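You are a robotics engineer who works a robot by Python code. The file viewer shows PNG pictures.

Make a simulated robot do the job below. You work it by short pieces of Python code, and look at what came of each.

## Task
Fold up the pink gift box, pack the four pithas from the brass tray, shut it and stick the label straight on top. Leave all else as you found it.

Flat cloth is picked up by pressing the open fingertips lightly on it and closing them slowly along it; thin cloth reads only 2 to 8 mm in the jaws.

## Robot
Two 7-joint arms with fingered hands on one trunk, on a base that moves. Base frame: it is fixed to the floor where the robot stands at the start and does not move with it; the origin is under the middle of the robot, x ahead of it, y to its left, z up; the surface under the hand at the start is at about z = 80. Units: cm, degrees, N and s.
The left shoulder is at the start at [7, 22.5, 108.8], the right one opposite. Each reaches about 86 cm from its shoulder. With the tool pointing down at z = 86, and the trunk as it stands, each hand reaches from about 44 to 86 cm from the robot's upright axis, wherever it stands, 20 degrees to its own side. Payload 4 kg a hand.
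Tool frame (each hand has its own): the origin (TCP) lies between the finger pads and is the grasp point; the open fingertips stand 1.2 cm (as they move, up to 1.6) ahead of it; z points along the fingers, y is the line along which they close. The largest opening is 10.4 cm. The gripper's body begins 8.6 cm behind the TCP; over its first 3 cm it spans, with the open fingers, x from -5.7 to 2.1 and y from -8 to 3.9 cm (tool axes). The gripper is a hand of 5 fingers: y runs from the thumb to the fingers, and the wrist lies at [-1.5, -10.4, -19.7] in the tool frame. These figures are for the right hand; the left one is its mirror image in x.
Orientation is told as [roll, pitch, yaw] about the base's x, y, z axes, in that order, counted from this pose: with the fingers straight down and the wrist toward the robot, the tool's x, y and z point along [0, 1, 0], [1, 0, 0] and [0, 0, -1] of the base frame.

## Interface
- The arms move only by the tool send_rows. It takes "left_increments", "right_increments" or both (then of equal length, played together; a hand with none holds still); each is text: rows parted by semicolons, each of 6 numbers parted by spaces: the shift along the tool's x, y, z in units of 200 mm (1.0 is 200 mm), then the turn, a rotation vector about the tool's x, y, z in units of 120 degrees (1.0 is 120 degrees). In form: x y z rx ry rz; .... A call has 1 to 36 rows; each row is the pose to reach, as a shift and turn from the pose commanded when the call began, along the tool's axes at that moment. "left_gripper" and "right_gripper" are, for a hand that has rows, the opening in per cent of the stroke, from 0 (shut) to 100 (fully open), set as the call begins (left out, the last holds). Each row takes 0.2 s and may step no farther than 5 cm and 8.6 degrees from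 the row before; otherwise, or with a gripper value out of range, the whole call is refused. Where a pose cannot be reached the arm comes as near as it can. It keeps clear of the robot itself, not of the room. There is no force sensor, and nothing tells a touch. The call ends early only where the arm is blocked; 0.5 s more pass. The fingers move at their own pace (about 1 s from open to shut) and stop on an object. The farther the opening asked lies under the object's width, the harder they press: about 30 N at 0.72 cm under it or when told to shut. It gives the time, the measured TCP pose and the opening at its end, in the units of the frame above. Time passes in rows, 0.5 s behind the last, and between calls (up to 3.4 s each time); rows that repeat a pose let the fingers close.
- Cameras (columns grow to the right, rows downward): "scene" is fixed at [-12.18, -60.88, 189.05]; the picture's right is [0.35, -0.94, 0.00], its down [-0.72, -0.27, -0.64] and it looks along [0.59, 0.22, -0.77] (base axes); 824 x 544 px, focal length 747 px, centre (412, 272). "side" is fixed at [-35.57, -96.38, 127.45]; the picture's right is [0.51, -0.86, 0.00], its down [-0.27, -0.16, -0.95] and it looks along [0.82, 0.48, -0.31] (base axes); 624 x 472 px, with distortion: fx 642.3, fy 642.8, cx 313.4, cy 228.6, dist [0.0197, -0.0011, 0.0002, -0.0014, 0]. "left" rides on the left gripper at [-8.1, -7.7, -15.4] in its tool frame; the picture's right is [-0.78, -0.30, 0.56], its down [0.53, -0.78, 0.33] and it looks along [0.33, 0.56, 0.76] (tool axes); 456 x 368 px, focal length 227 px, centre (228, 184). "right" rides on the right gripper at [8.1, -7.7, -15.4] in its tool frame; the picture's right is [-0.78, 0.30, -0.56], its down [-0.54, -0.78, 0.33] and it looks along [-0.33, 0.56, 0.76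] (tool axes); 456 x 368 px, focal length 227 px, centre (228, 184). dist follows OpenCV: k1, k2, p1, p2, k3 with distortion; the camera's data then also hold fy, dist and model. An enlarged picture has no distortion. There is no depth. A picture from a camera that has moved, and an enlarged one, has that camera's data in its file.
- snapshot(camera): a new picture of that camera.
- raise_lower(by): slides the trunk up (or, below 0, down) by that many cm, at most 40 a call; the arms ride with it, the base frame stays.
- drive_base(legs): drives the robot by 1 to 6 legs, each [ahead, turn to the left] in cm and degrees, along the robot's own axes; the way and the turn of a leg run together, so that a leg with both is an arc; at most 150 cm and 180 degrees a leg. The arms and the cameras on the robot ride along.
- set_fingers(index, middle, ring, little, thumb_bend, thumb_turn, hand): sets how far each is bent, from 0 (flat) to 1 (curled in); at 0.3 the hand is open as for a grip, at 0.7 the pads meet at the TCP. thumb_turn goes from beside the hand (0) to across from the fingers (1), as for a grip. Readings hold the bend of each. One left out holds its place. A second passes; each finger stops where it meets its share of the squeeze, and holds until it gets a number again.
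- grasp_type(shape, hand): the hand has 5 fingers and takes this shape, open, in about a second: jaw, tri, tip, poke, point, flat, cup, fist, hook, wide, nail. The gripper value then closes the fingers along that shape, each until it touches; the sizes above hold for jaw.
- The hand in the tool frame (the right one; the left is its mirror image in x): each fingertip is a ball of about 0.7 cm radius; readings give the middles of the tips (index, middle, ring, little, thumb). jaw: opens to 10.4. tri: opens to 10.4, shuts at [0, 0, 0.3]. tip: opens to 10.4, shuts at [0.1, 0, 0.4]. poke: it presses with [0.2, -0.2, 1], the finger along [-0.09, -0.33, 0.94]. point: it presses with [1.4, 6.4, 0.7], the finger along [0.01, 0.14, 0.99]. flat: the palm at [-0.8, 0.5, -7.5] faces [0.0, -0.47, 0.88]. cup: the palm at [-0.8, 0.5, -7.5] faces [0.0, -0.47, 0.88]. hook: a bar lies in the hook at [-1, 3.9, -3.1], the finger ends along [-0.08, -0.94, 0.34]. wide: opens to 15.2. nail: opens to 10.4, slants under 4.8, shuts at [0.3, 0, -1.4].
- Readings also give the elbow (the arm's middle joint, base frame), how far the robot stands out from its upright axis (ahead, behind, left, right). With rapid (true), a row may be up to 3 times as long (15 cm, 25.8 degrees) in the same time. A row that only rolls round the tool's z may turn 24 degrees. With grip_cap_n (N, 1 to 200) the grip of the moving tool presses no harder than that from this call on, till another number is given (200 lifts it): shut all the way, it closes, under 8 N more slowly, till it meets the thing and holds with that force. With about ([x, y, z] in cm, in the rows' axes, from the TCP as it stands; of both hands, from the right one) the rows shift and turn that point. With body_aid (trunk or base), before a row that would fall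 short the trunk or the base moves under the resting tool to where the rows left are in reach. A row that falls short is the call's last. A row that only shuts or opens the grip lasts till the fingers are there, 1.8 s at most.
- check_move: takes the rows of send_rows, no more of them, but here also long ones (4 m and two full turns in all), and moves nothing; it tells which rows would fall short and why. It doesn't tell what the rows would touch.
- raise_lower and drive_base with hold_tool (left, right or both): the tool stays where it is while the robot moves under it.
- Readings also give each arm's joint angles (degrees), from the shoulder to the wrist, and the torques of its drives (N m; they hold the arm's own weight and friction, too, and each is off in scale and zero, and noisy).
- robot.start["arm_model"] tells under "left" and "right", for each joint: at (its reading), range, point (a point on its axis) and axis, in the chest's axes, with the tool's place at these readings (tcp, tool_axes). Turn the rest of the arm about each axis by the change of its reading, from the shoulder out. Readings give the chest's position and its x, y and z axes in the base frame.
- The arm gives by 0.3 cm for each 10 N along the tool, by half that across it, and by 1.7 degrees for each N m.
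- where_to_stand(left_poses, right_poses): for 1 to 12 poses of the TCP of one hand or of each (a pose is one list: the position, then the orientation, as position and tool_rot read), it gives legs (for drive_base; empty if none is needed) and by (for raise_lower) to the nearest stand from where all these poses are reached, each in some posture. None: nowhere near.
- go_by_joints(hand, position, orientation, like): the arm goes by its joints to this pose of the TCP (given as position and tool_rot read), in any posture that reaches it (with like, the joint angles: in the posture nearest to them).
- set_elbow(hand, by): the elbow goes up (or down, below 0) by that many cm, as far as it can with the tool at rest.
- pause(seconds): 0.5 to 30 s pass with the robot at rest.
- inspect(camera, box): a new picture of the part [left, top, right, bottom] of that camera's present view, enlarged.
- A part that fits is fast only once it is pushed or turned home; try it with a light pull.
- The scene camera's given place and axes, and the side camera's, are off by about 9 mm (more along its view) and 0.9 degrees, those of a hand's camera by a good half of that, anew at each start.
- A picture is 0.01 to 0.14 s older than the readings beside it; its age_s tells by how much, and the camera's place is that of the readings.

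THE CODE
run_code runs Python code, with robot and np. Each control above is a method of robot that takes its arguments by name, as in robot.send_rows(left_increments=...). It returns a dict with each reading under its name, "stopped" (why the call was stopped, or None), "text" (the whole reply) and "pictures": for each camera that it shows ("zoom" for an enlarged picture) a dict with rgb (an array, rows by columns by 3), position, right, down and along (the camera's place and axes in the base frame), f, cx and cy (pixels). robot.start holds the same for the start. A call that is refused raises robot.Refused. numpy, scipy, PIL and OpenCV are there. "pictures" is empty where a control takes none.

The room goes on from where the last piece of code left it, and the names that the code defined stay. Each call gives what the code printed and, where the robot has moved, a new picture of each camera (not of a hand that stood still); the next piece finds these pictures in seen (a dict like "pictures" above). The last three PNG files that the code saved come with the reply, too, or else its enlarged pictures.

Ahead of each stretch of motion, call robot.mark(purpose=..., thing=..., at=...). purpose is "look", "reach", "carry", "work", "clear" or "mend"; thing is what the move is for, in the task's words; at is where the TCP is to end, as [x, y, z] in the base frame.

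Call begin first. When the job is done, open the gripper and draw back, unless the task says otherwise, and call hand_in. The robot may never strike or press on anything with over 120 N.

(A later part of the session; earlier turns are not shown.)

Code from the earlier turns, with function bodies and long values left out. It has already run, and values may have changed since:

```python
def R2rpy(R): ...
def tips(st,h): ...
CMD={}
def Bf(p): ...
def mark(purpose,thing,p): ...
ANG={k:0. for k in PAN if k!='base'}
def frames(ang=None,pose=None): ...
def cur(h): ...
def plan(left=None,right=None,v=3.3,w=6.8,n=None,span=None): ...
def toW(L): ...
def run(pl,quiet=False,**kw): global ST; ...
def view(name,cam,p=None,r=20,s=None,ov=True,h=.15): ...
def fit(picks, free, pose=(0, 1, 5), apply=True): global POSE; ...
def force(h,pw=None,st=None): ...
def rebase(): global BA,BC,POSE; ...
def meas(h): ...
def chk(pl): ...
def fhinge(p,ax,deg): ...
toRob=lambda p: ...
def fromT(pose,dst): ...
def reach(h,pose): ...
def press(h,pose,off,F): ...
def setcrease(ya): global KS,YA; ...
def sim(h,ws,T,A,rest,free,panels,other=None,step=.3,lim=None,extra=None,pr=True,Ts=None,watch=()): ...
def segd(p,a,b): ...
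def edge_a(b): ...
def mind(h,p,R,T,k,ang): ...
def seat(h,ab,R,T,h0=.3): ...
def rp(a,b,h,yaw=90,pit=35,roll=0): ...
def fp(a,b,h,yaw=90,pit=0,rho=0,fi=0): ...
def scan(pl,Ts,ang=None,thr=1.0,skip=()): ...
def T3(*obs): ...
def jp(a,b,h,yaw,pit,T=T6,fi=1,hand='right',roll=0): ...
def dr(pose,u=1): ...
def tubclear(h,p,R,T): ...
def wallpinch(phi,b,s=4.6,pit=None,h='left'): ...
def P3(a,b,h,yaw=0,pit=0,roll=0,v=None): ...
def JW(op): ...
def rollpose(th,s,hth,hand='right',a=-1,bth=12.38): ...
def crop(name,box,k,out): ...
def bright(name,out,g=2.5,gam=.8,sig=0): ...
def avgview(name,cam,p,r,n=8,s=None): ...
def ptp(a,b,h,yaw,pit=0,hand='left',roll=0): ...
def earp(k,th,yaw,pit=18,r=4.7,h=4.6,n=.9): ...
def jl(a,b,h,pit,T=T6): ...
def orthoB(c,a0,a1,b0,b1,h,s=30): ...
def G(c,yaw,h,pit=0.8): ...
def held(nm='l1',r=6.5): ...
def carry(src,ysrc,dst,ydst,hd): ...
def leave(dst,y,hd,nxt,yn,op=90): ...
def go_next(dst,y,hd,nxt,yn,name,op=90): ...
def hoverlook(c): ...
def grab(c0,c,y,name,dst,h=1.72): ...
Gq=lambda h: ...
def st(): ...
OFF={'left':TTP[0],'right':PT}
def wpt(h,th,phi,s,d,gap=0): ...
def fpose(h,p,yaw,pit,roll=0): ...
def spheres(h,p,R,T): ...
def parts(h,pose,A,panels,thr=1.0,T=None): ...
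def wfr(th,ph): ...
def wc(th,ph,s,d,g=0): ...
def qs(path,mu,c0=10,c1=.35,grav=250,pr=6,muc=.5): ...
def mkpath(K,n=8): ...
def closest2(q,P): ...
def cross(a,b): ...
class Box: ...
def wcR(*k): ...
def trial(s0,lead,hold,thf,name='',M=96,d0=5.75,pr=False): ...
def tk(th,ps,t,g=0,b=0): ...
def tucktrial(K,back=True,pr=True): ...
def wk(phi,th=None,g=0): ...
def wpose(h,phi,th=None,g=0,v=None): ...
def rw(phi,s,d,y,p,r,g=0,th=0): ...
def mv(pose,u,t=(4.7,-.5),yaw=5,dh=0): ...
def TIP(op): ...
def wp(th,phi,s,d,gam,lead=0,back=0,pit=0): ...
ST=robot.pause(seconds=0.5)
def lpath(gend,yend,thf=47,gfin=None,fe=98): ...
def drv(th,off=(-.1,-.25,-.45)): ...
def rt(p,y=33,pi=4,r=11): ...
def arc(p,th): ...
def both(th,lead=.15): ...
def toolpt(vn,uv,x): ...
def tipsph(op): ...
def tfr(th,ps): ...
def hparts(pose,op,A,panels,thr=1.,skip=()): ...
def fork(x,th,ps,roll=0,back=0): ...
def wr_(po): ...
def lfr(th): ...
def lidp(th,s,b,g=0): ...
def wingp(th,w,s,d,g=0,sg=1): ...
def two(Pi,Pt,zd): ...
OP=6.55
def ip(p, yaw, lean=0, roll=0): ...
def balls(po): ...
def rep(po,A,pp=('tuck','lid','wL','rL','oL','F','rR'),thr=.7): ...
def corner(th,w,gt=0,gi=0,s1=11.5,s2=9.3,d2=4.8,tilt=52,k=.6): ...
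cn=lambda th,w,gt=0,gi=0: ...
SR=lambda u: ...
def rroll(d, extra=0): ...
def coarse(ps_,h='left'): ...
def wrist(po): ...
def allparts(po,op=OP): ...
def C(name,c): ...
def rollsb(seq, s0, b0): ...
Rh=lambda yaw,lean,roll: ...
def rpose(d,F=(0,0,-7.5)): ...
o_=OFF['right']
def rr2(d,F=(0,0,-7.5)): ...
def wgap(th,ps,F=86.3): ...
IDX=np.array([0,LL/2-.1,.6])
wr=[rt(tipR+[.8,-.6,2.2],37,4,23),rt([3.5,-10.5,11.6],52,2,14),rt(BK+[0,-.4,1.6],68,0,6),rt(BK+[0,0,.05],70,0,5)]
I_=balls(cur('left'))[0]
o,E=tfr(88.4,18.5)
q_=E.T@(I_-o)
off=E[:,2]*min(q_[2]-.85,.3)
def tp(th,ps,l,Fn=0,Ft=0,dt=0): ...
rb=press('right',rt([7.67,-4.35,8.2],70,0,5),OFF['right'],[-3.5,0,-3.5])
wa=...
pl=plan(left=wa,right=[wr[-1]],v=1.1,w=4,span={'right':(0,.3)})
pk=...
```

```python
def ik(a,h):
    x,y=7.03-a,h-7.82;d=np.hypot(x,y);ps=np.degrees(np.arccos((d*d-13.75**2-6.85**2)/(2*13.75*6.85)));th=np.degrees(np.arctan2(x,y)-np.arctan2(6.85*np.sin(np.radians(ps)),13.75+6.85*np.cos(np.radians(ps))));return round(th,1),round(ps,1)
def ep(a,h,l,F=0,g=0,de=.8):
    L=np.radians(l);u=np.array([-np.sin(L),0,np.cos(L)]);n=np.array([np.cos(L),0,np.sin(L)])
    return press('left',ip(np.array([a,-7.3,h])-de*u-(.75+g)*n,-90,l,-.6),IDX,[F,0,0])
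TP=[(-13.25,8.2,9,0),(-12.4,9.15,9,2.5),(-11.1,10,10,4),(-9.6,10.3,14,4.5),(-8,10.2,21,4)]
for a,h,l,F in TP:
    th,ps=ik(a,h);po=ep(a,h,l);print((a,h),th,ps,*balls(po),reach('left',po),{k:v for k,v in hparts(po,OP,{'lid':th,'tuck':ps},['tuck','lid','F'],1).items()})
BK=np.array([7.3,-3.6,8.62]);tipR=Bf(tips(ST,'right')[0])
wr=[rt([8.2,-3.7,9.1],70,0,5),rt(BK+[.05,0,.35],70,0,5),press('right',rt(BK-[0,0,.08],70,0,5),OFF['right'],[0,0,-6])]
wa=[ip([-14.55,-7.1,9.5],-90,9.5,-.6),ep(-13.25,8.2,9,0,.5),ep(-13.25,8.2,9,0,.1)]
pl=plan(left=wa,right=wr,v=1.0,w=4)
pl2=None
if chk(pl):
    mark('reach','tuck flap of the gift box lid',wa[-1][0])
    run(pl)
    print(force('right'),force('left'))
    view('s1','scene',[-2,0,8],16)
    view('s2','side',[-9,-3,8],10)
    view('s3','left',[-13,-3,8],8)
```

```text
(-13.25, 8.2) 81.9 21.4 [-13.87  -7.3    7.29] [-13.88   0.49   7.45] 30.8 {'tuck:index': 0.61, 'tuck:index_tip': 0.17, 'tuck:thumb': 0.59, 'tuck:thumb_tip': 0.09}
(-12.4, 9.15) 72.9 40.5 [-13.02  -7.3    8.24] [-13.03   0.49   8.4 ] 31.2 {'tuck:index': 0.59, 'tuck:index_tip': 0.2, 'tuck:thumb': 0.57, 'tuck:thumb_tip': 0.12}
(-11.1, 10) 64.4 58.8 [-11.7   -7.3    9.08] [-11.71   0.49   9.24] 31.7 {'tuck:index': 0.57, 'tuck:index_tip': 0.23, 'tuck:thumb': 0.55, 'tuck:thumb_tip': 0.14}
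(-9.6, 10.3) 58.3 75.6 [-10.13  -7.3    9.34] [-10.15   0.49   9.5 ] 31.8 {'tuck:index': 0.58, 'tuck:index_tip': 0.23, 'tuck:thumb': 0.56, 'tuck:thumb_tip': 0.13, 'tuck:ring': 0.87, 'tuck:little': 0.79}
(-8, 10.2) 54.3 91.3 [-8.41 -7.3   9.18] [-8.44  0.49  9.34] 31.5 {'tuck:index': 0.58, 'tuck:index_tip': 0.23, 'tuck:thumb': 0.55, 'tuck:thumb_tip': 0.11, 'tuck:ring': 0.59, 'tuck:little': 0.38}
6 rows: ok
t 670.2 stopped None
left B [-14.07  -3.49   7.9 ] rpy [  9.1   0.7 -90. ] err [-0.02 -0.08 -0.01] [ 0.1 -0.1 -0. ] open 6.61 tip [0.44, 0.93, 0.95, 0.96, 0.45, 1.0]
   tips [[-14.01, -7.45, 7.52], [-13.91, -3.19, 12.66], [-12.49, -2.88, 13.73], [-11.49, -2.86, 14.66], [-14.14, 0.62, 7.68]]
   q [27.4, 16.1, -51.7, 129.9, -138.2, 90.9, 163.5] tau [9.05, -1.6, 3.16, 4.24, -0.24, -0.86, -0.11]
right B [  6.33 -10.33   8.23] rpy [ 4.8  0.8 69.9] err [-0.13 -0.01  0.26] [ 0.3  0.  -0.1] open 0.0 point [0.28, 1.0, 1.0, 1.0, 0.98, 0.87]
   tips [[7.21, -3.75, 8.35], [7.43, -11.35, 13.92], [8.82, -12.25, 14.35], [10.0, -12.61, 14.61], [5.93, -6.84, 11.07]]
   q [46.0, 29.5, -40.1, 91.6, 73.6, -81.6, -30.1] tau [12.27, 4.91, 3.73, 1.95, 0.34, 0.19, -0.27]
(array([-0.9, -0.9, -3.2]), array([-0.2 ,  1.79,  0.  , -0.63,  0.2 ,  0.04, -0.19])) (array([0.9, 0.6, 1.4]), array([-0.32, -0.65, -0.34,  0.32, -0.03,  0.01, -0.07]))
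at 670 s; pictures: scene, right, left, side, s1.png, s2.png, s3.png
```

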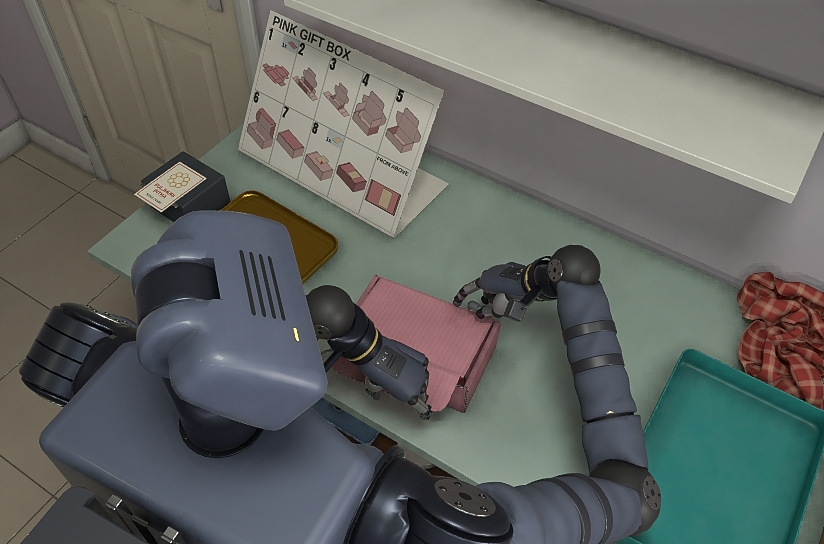

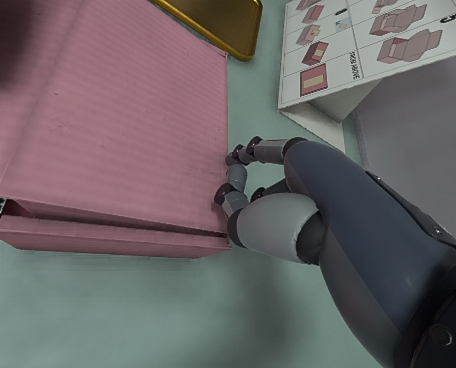

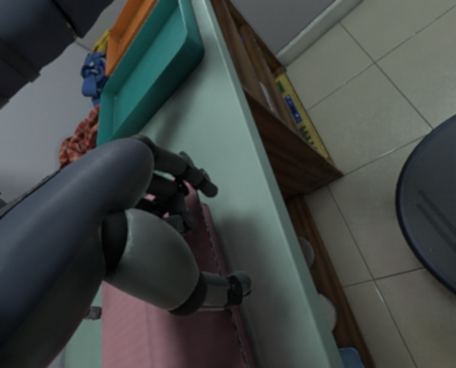

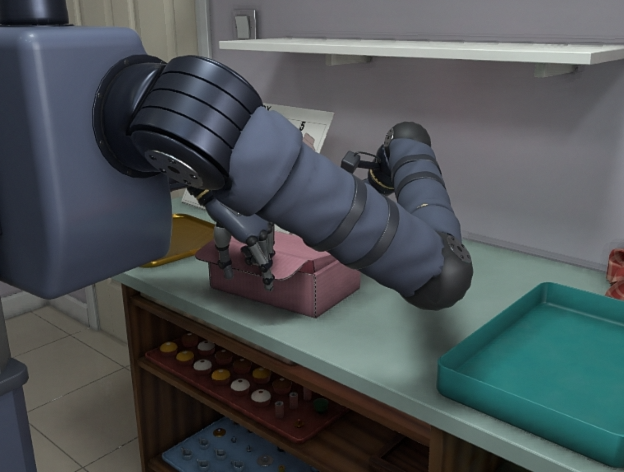

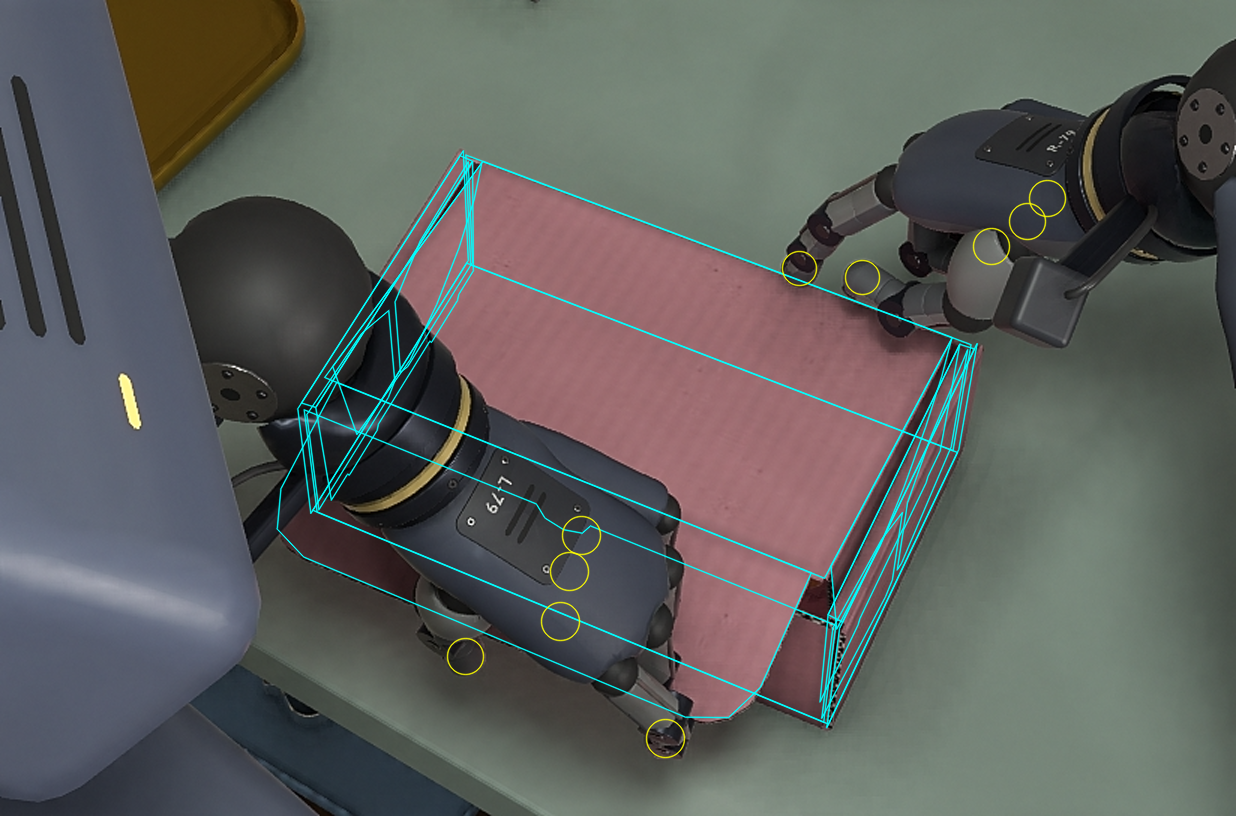

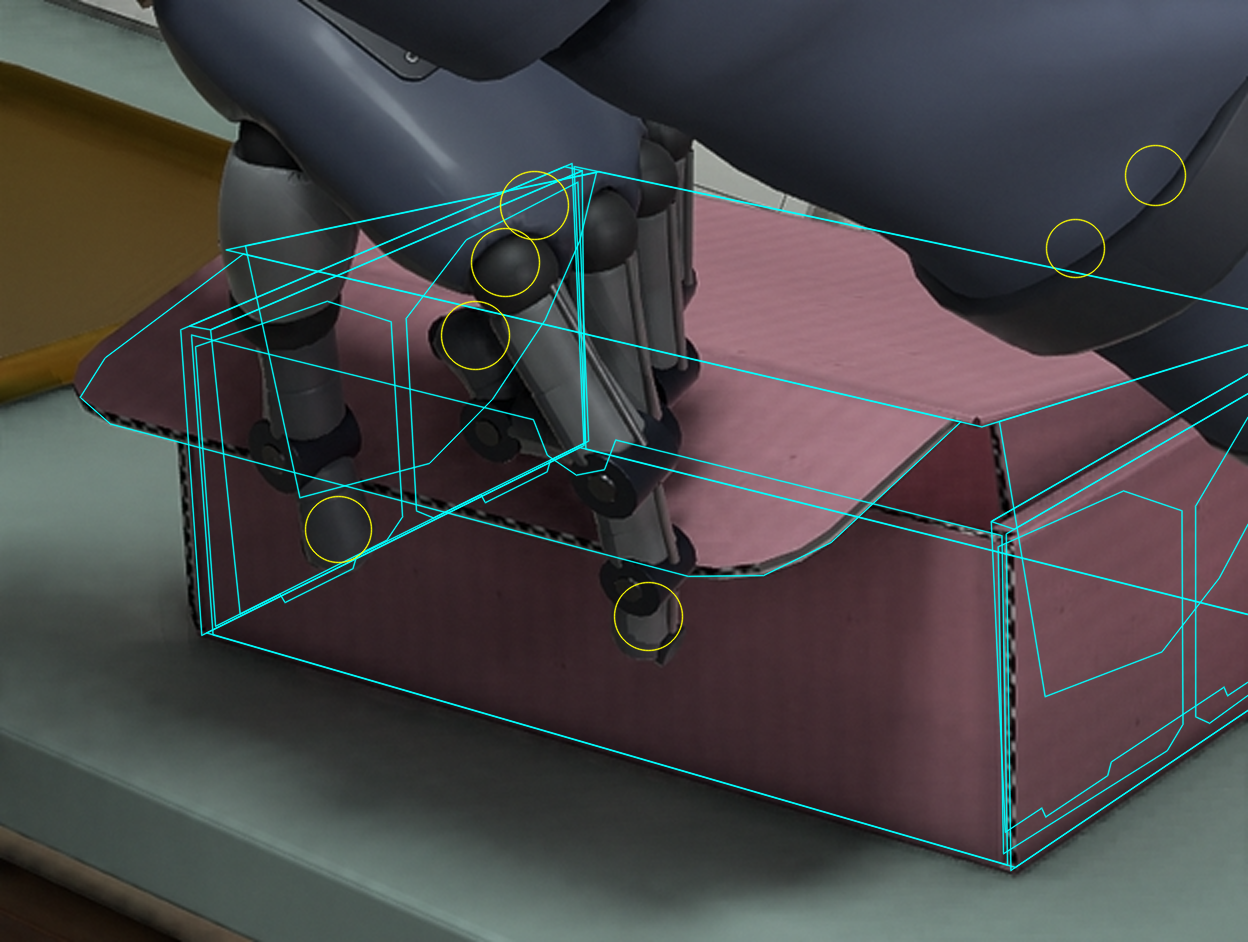

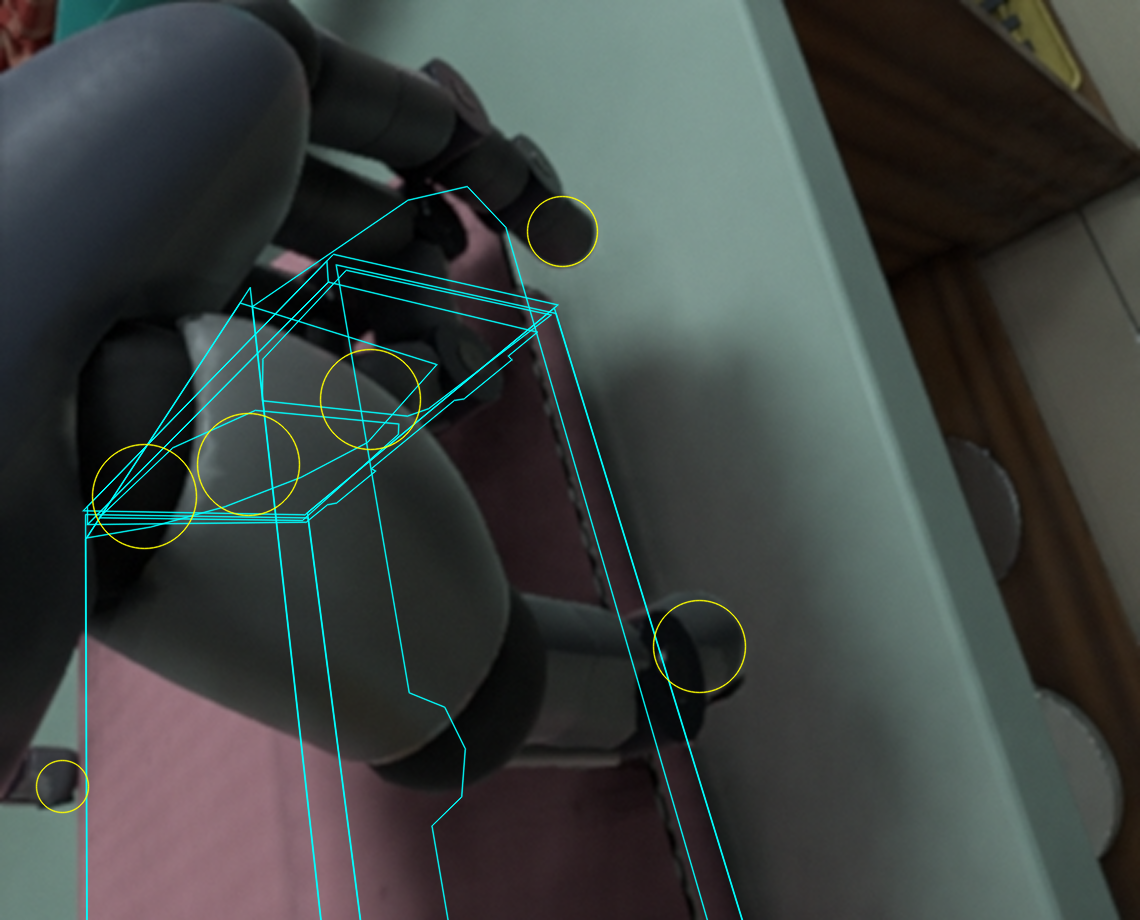

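```python
wa=[ep(-13.1,8.3,9,1),ep(-12.4,9.1,9,2.5),ep(-11.1,9.95,11,4),ep(-9.8,10.25,15,4.5)]
pc,Rc=cur('right')
pl=plan(left=wa,right=[(pc+[-.15,0,-.2],Rc)],v=.6,w=3,span={'right':(.1,.6)})
if chk(pl):
    mark('work','tuck flap of the gift box lid',wa[-1][0])
    run(pl)
    print(force('right'),force('left'))
    ANG['lid'],ANG['tuck']=ik(-9.8,10.25)
    view('s1','scene',[-2,0,8],16)
    view('s2','side',[-6,-3,8],15)
```

```text
9 rows: ok
t 672.5 stopped None
left B [-10.12  -3.43  10.03] rpy [ 15.8   0.5 -89.3] err [-0.09 -0.05  0.08] [-0.1  0.1  0. ] open 6.28 tip [0.45, 0.93, 0.95, 0.96, 0.45, 1.0]
   tips [[-9.96, -7.3, 9.71], [-10.52, -3.12, 14.78], [-9.24, -2.79, 16.0], [-8.35, -2.76, 17.04], [-10.11, 0.7, 9.81]]
   q [31.4, 15.7, -50.4, 128.6, -140.0, 90.3, 160.8] tau [10.71, -1.95, 4.0, 3.59, -0.89, -1.01, -0.27]
right B [  6.38 -10.36   8.2 ] rpy [ 4.5  0.1 69.2] err [ 0.08 -0.05  0.43] [ 0.8 -0.5 -0.8] open 0.0 point [0.27, 1.0, 1.0, 1.0, 0.98, 0.87]
   tips [[7.33, -3.91, 8.26], [7.42, -11.45, 13.89], [8.79, -12.38, 14.32], [9.97, -12.75, 14.59], [6.0, -6.9, 11.07]]
   q [45.5, 29.8, -39.8, 92.0, 73.4, -80.9, -29.7] tau [10.47, 4.34, 1.94, 2.09, 0.64, -1.21, -0.44]
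(array([-6.2, -3. , -5.4]), array([ 0.68,  0.16, -0.17, -0.25,  0.24, -0.02, -0.44])) (array([3.4, 0.5, 1.3]), array([-0.3 , -1.39, -0.52,  0.39, -0.03,  0.03, -0.15]))
at 673 s; pictures: scene, left, side, s1.png, s2.png
```

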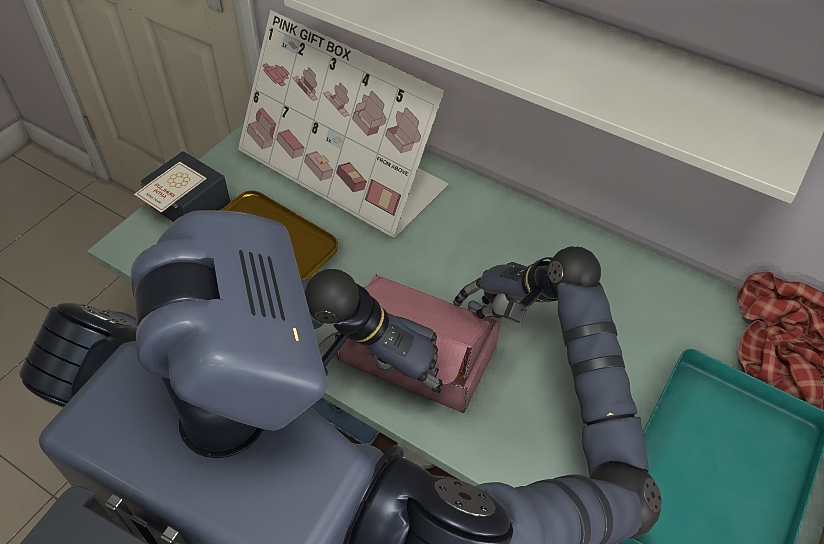

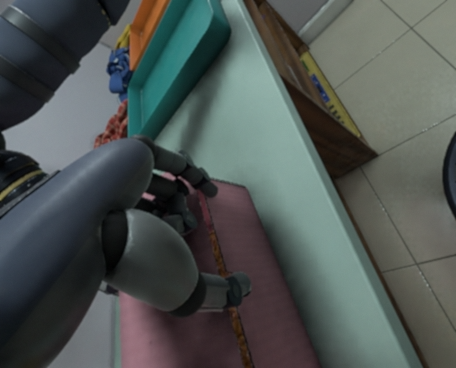

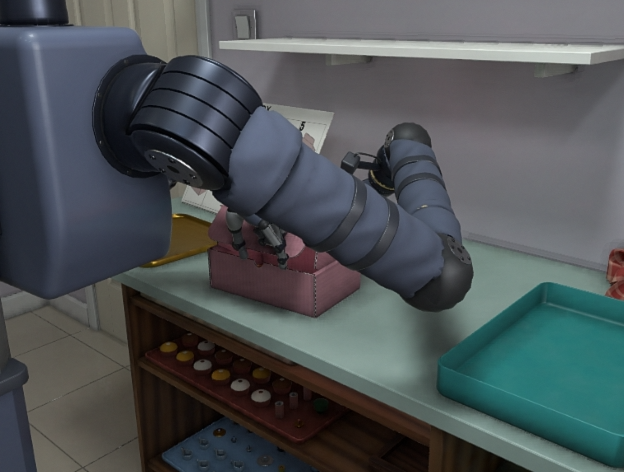

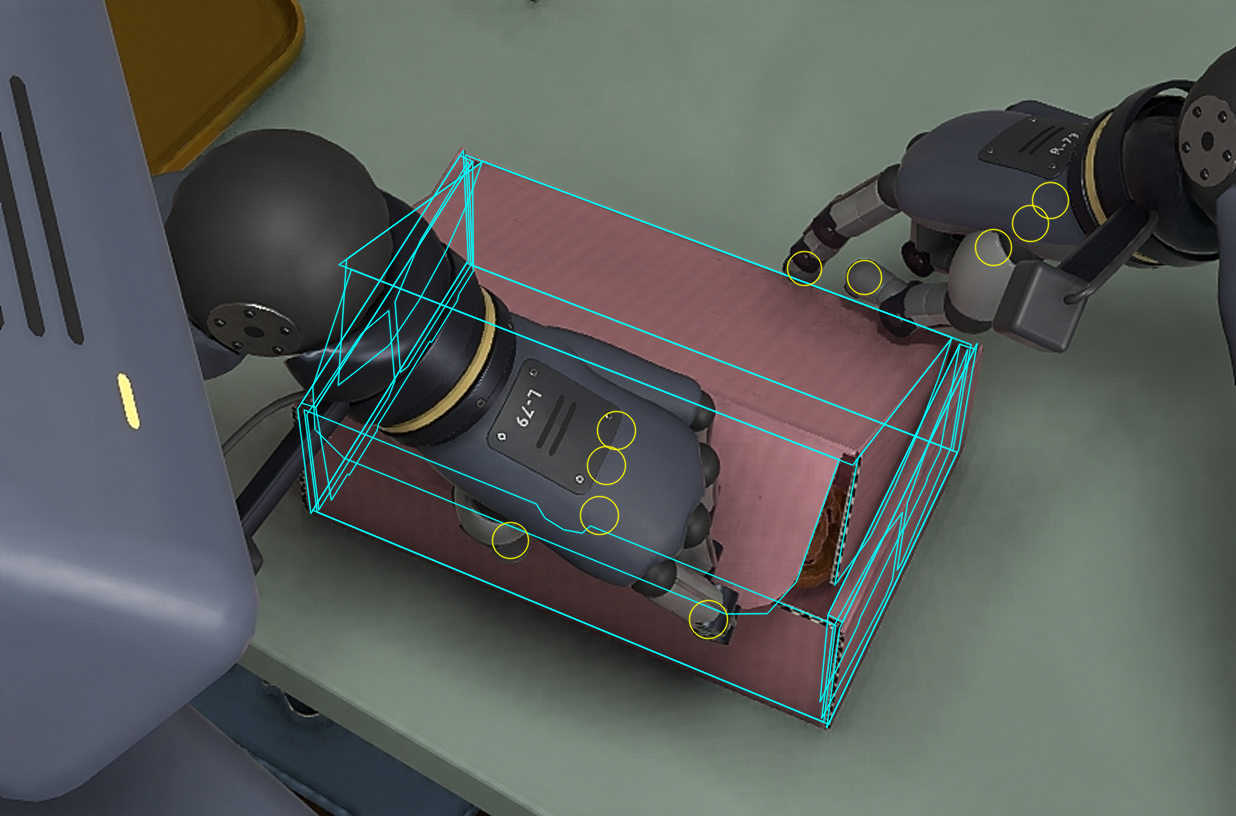

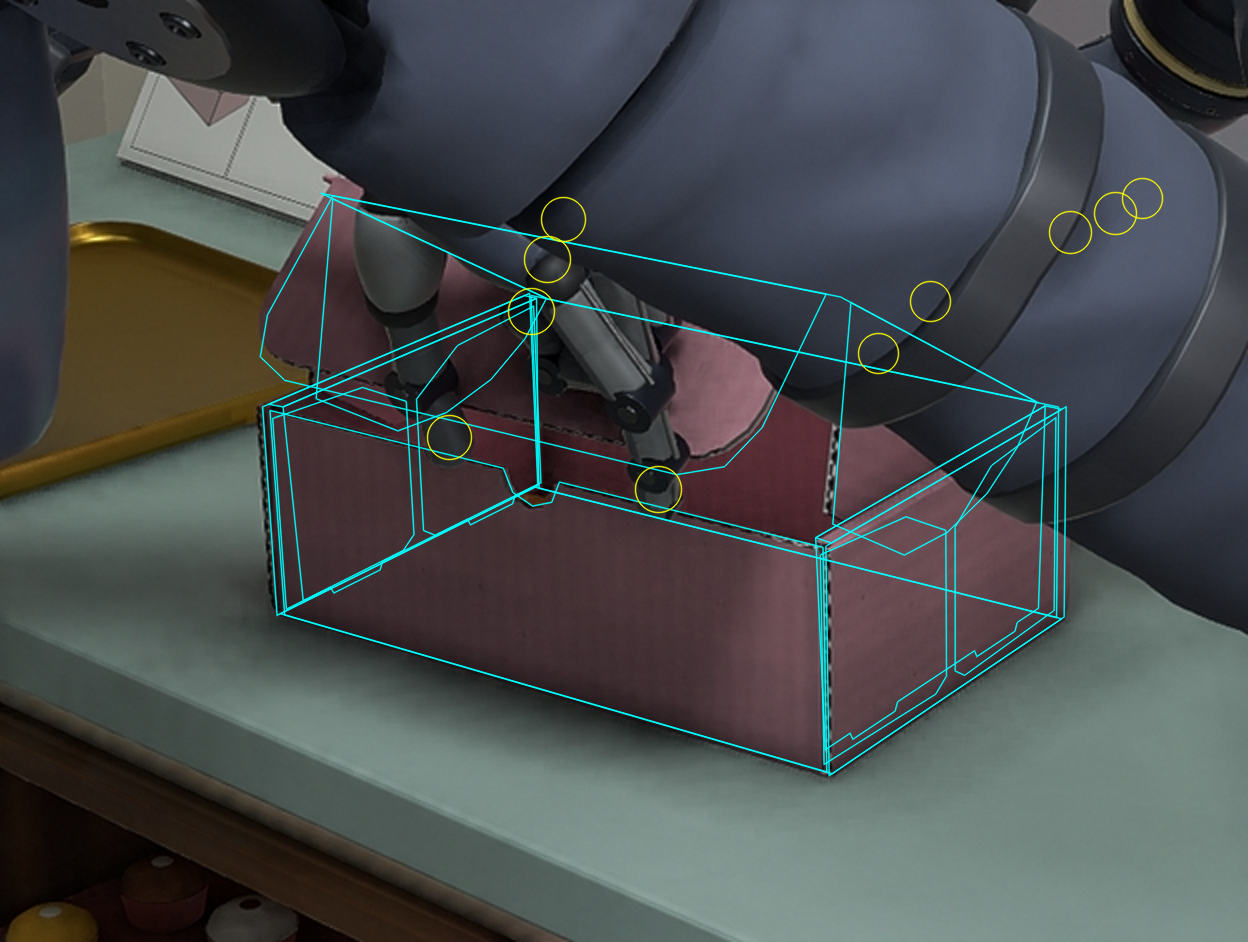

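```python
A_=lambda a,h,l,F:ep(a-.25,h-.45,l,F)
wa=[A_(-8.7,10.4,20,4.2),A_(-7.8,10.0,24,4)]
pl=plan(left=wa,v=.6,w=3)
wb=[A_(-9.3,11.1,22,2.5),A_(-10.3,12.5,21,1.5),ip([-11.9,-7.3,13.2],-90,21,-.6),ip([-12.1,-7.3,15.3],-90,21,-.6),ip([-10.7,-7.3,16.3],-90,22,-.6),ip([-9.5,-7.3,16.2],-90,22,-.6)]
sv=CMD['left'];CMD['left']=toW([wa[-1]])[0];pl2=plan(left=wb,v=1.2,w=4);CMD['left']=sv
pl['left']=pl['left']+pl2['left']
for po in pl['left']: print(*balls(po),reach('left',po))
print(hparts(ep(-8.05,9.55,24),OP,{'lid':55,'tuck':93},['tuck','lid','F'],1))
if chk(pl):
    mark('work','tuck flap of the gift box lid',wb[-1][0])
    run(pl)
    print(force('right'),force('left'))
    ANG['lid'],ANG['tuck']=55,48
    view('s1','scene',[-2,0,10],16)
    view('s2','side',[-6,-3,10],15)
    view('s3','right')
```

```text
[-9.59 -7.26  9.25] [-9.7   0.53  9.41] 31.4
[-9.15 -7.25  9.09] [-9.26  0.53  9.25] 31.2
[-8.7  -7.25  8.91] [-8.81  0.54  9.07] 31.1
[-8.24 -7.25  8.71] [-8.36  0.54  8.86] 31.1
[-7.99 -7.24  8.59] [-8.1   0.54  8.74] 31.1
[-8.56 -7.25  8.87] [-8.66  0.54  9.03] 30.7
[-9.48 -7.27  9.5 ] [-9.57  0.52  9.66] 30.1
[-10.25  -7.28  10.29] [-10.32   0.51  10.44] 29.5
[-10.9   -7.28  11.2 ] [-10.95   0.5   11.36] 29.0
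[-11.5   -7.29  12.17] [-11.55   0.49  12.33] 28.3
[-11.9   -7.3   13.19] [-11.93   0.49  13.35] 27.9
[-12.04  -7.3   14.35] [-12.07   0.49  14.51] 27.6
[-12.09  -7.3   15.37] [-12.12   0.49  15.52] 27.4
[-11.23  -7.3   16.16] [-11.26   0.49  16.32] 27.8
[-10.13  -7.3   16.29] [-10.16   0.49  16.44] 28.6
[-9.5 -7.3 16.2] [-9.53  0.49 16.36] 29.1
{'tuck:index': 0.65, 'tuck:index_tip': 0.64, 'tuck:thumb': 0.54, 'tuck:thumb_tip': 0.51, 'tuck:ring': 0.6, 'tuck:little': 0.41, 'F:index_tip': 0.97}
16 rows: ok
t 676.2 stopped None
left B [-9.76 -3.31 16.9 ] rpy [ 22.    0.4 -90.2] err [-0.03  0.1   0.11] [-0.2  0.  -0.2] open 6.38 tip [0.45, 0.93, 0.95, 0.96, 0.44, 1.0]
   tips [[-9.6, -7.21, 16.51], [-10.66, -2.99, 21.58], [-9.51, -2.68, 22.93], [-8.74, -2.66, 24.06], [-9.67, 0.77, 16.6]]
   q [38.9, 11.3, -47.4, 133.3, -138.4, 99.4, 163.1] tau [10.22, -1.66, 3.29, 2.68, -0.6, -0.89, -0.08]
right B [  6.28 -10.33   8.27] rpy [ 4.6  0.3 69.7] err [-0.03 -0.02  0.5 ] [ 0.7 -0.3 -0.3] open 9.59 point [0.3, 1.0, 1.0, 1.0, 0.98, 0.87]
   tips [[7.27, -4.11, 8.3], [7.34, -11.4, 13.96], [8.72, -12.31, 14.39], [9.9, -12.67, 14.65], [5.87, -6.86, 11.13]]
   q [45.6, 29.8, -39.8, 91.9, 73.7, -81.2, -30.1] tau [11.17, 4.39, 2.41, 1.68, 0.28, -0.35, -0.23]
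(array([-2.6, -1.2, -5.8]), array([ 0.52,  0.95, -0.16, -0.5 ,  0.14,  0.02, -0.16])) (array([ 1.5, -0.1,  0.2]), array([-0.79, -0.42, -0.32,  0.39, -0.05,  0.01, -0.04]))
at 676 s; pictures: scene, right, left, side, s1.png, s2.png, s3.png
```

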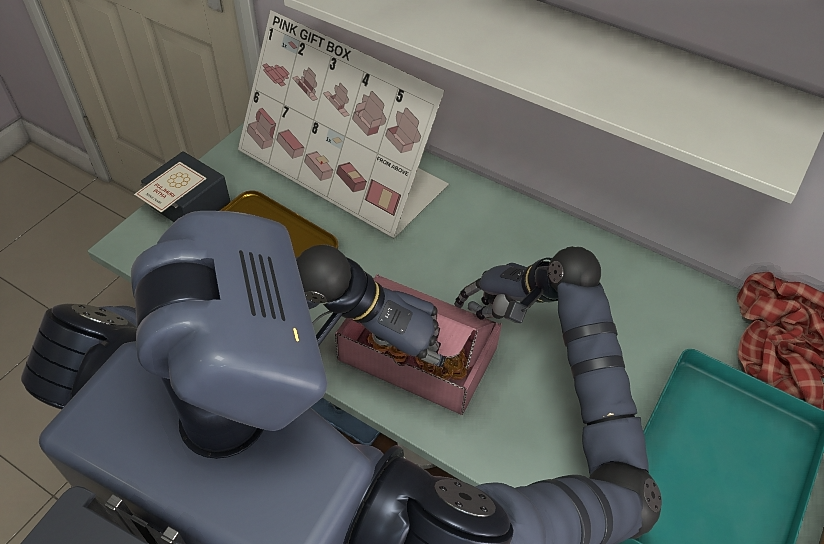

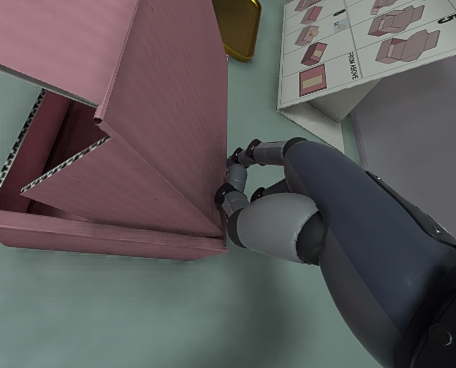

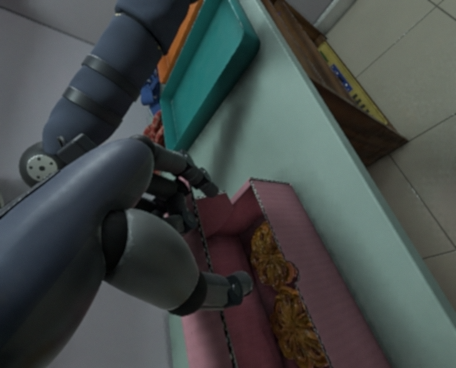

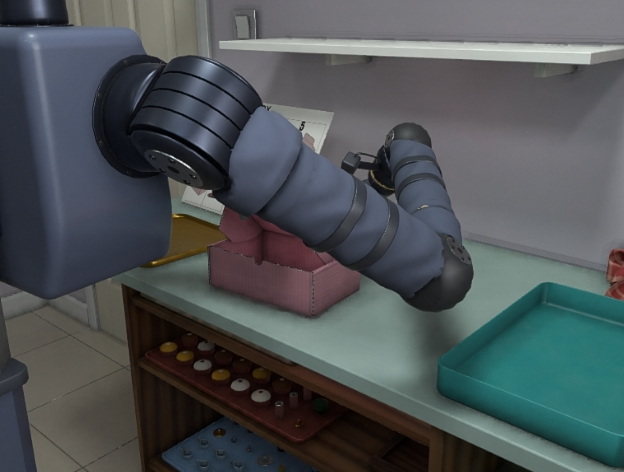

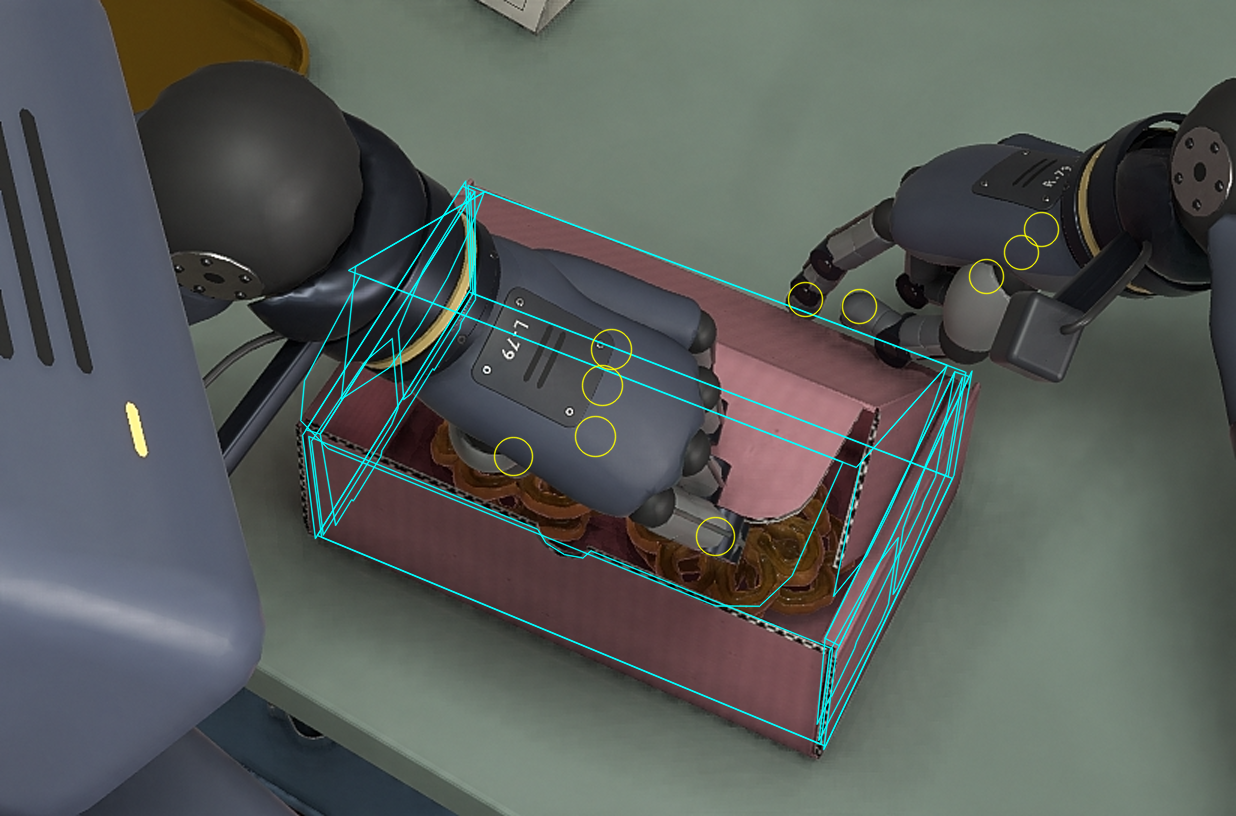

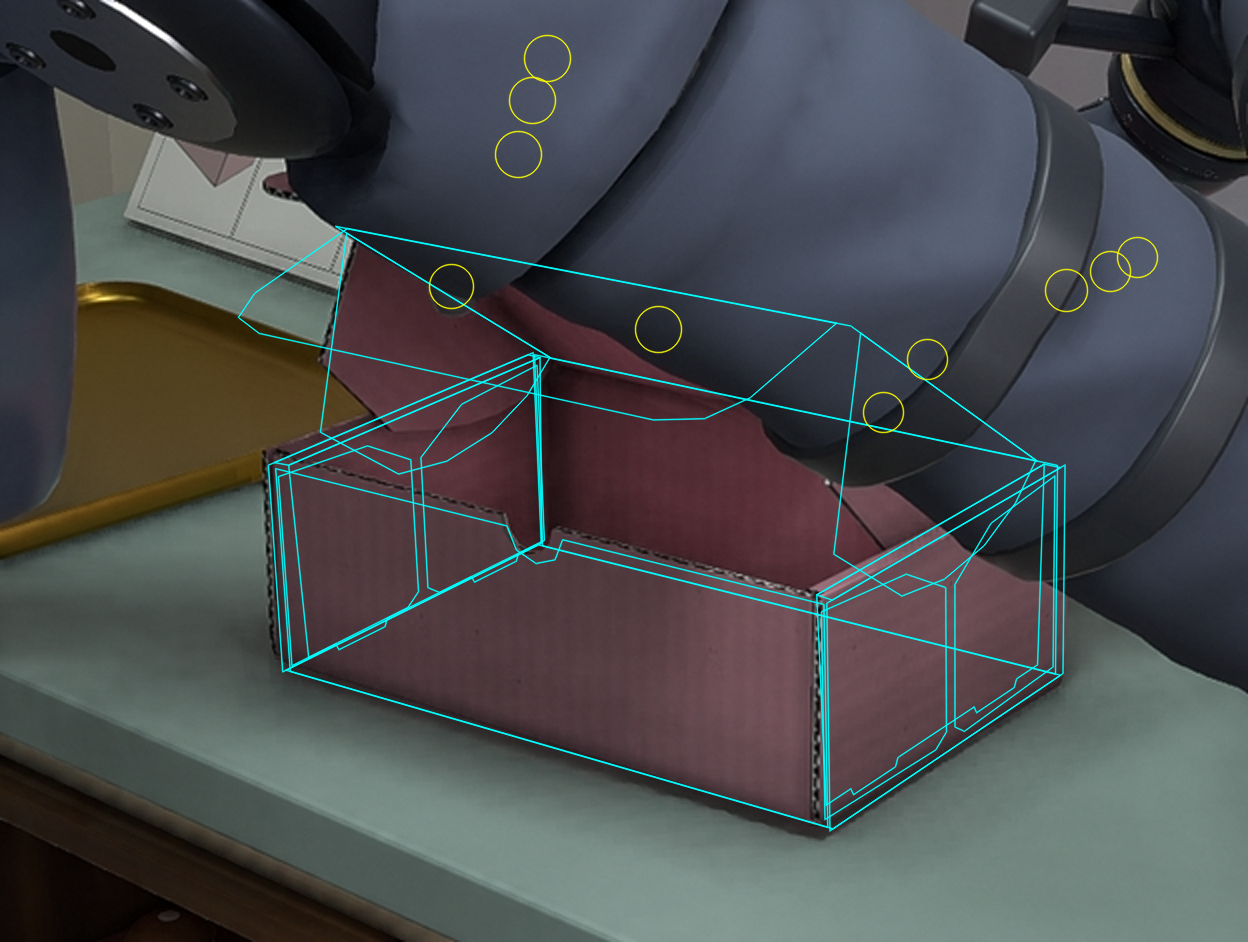

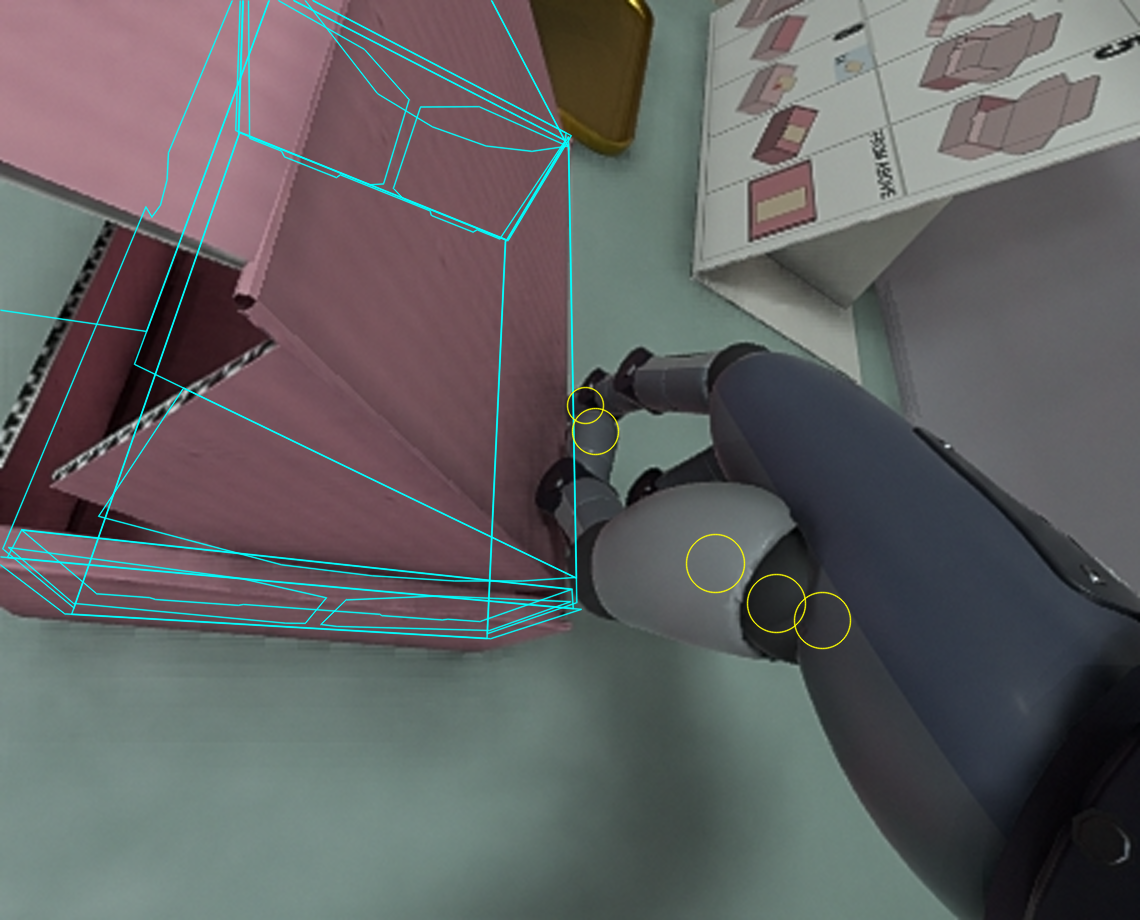

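```python
view('s4','left',[-8,-3,15],12,ov=False)
ANG.update(lid=44,tuck=40)
pk=[('s1','oR',(7.2,-19.17,.15),(977,386)),('s1','oL',(7.2,19.17,.15),(472,181)),('s1','lid',(28.45,-10.5,.15),(876,408)),('s1','base',(-7.18,-11.6,0),(818,755)),('s1','oR',(-7.2,-19.17,.15),(832,650)),('s1','tuck',(35.3,-7.9,.15),(742,520)),('s1','wR',(25.43,-17,.15),(837,568)),('s1','oL',(-7.2,19.17,.15),(300,425)),
 ('s3','oR',(7.2,-19.17,.15),(568,628)),('s3','lid',(28.45,-10.5,.15),(245,300)),('s3','wR',(25.43,-17,.15),(54,478)),
 ('s2','base',(-7.18,11.6,0),(275,655)),('s2','base',(-7.18,-11.6,0),(822,836)),('s2','oR',(-7.2,-19.17,.15),(815,594)),('s2','oL',(-7.2,19.17,.15),(265,452)),('s2','wL',(25.43,17,.15),(322,358)),('s2','wR',(25.43,-17,.15),(828,483)),('s2','tuck',(34.7,9.35,.15),(267,190))]
fit(pk,['lid','tuck'],pose=(0,1,2,3,4,5))
F_=frames();print((F_['tuck']@[35.3,-7,.15,1])[:3].round(2),(F_['tuck']@[28.45,-7,.15,1])[:3].round(2))
view('s2','side',[-2,-3,10],17)
view('s1','scene',[-2,0,10],16)
```

```text
pose [-0.52 -0.14  0.36  0.28  1.69 -1.43] {'lid': 45.4, 'tuck': 43.3} res [0.11 0.05 0.12 0.27 0.27 0.33 0.12 0.09 0.28 0.1  0.19 0.19 0.23 0.03
 0.16 0.11 0.16 0.11]
[-9.77 -7.   18.23] [-2.93 -7.17 17.88]
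at 676 s; pictures: s4.png, s2.png, s1.png
```

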